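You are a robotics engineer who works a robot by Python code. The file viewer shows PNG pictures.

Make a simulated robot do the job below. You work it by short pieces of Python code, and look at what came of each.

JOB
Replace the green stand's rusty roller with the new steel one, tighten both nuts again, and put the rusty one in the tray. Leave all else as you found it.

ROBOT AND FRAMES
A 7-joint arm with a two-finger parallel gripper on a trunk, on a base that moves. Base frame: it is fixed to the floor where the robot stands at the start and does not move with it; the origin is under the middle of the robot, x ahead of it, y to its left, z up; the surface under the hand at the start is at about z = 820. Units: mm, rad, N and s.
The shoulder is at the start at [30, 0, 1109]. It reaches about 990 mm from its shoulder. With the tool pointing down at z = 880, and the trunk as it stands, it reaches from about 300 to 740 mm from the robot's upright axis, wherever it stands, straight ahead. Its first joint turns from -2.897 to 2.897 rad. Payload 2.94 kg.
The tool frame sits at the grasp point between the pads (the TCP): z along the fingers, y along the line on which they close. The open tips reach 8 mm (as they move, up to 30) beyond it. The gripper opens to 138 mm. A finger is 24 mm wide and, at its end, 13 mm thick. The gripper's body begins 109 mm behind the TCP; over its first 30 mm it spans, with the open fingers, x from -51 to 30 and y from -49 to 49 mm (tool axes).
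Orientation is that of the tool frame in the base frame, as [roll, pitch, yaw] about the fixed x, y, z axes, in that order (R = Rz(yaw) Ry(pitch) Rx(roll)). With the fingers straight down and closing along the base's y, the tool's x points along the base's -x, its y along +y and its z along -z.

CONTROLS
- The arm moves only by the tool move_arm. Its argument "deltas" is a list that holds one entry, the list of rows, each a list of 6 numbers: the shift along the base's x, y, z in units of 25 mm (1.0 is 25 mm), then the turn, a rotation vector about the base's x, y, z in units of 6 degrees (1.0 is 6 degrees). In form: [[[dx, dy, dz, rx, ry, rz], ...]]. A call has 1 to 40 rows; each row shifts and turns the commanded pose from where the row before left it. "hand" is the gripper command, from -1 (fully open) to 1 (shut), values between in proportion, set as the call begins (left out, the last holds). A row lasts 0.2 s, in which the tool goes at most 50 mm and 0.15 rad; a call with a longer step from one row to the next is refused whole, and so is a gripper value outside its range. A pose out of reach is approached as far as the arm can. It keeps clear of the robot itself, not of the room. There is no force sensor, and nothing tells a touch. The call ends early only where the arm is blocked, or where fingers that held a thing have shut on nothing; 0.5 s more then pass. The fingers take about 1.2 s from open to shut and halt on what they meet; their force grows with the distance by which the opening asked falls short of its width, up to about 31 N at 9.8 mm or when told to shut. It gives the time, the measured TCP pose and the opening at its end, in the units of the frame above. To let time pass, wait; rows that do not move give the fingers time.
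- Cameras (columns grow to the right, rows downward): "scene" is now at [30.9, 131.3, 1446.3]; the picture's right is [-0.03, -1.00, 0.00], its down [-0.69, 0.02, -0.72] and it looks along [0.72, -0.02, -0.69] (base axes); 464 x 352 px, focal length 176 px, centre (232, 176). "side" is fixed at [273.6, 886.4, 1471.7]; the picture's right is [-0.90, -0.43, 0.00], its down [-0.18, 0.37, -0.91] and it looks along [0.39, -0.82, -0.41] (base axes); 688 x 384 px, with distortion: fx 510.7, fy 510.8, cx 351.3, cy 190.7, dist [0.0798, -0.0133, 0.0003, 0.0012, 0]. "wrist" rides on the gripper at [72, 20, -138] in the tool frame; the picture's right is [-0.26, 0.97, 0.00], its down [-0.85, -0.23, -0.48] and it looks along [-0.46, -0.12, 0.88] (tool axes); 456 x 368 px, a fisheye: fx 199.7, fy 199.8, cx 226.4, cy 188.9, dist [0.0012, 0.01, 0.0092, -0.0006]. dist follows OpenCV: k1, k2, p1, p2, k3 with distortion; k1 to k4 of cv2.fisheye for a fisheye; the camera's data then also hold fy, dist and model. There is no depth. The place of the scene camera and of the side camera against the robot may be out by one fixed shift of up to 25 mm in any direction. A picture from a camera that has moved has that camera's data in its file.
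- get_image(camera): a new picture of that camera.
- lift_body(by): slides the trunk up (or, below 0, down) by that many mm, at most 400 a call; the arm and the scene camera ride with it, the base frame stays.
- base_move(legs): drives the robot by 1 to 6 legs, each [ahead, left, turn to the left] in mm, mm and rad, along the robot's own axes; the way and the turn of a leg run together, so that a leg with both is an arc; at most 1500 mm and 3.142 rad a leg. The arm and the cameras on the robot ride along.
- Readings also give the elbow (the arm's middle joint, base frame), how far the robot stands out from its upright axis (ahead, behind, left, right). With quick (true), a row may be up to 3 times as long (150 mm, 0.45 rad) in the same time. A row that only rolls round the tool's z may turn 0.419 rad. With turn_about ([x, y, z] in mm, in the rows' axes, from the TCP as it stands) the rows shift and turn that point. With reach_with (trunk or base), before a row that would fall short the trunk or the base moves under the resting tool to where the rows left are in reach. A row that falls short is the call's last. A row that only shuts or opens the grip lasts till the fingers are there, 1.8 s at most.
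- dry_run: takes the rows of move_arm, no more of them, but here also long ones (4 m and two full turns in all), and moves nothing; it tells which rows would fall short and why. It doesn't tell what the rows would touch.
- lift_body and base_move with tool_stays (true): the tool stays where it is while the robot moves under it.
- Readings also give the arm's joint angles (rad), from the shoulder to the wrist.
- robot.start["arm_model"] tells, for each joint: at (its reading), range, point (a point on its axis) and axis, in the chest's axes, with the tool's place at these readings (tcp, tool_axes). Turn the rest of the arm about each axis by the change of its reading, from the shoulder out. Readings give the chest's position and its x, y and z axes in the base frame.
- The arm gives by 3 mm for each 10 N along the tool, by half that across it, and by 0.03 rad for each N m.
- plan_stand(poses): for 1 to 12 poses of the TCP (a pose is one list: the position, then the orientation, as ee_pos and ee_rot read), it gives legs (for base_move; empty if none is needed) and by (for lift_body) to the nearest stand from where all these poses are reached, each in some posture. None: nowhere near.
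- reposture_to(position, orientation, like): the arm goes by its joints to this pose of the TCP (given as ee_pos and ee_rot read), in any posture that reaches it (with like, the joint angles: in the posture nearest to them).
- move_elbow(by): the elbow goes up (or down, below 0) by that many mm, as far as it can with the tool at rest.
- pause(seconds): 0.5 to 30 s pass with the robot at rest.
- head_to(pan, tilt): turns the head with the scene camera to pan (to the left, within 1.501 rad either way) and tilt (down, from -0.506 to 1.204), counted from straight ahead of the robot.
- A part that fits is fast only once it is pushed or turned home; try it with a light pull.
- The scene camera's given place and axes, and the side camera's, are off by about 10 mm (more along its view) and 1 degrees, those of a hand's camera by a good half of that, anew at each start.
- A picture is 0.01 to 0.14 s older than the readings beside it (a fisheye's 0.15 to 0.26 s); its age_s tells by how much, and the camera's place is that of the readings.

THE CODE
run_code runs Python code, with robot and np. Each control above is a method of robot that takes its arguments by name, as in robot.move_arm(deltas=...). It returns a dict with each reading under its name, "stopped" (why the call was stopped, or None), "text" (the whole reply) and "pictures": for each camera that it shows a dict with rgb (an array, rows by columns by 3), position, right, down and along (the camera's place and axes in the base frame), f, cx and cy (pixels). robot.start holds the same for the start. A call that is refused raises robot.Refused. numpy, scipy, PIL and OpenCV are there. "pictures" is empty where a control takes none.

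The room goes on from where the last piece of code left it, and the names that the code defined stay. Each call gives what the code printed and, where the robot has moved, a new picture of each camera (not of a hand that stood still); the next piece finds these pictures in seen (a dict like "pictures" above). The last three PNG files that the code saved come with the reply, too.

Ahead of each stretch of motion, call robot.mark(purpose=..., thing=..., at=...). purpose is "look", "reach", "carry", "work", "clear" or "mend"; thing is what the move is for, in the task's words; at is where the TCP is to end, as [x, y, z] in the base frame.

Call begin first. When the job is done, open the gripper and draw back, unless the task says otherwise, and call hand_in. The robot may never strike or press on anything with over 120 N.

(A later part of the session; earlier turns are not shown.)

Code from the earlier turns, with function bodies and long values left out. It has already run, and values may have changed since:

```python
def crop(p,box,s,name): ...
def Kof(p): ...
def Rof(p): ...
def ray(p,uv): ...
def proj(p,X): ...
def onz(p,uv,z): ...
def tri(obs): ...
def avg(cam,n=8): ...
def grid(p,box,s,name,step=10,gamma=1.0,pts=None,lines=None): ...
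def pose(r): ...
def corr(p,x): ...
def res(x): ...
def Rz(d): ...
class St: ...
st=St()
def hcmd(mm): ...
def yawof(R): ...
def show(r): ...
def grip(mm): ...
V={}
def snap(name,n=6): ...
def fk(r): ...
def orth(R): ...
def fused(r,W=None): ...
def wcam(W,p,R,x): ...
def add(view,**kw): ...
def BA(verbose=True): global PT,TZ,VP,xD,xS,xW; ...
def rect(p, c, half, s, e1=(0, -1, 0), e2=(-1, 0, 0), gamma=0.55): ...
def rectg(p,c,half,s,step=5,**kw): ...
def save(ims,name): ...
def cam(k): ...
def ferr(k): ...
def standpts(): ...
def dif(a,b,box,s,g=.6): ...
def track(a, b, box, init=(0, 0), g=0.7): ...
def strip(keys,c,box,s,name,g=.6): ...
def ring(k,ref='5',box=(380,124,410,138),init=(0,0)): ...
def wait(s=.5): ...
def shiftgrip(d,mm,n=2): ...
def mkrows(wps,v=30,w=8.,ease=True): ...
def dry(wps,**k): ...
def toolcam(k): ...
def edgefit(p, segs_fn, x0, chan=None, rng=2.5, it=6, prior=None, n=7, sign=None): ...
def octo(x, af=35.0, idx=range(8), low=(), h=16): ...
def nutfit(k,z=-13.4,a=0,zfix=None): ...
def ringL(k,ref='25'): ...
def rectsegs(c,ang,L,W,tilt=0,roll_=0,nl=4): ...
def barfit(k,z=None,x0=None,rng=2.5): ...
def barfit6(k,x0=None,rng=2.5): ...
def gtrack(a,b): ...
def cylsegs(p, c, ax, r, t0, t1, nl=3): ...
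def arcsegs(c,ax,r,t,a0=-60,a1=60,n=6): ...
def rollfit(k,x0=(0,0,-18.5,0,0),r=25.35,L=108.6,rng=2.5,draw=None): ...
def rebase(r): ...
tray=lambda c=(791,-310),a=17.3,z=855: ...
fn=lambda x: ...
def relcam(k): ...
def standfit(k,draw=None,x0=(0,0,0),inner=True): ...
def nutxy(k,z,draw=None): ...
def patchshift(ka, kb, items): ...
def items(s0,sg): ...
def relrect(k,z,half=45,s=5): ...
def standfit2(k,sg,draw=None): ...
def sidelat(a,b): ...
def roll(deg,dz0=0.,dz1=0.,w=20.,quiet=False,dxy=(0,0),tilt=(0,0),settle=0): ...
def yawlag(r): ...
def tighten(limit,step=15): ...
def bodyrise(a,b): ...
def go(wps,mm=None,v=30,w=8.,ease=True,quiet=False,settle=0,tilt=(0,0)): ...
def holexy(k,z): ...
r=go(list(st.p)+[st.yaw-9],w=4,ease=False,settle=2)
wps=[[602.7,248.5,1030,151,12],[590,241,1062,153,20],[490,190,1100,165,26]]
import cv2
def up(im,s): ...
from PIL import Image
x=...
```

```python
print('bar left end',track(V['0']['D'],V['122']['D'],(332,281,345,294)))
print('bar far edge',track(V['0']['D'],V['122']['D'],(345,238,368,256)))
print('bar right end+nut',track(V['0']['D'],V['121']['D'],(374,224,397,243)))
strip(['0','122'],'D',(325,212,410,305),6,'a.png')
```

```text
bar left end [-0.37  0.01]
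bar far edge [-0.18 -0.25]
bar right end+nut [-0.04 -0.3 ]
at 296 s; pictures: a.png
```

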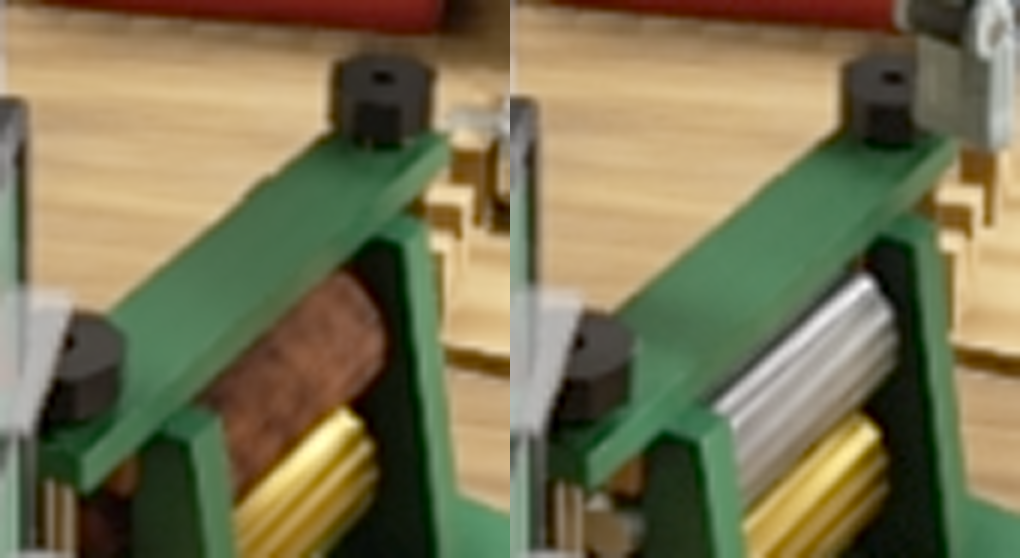

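Request:
hand_in()

```text
Handed in.
```

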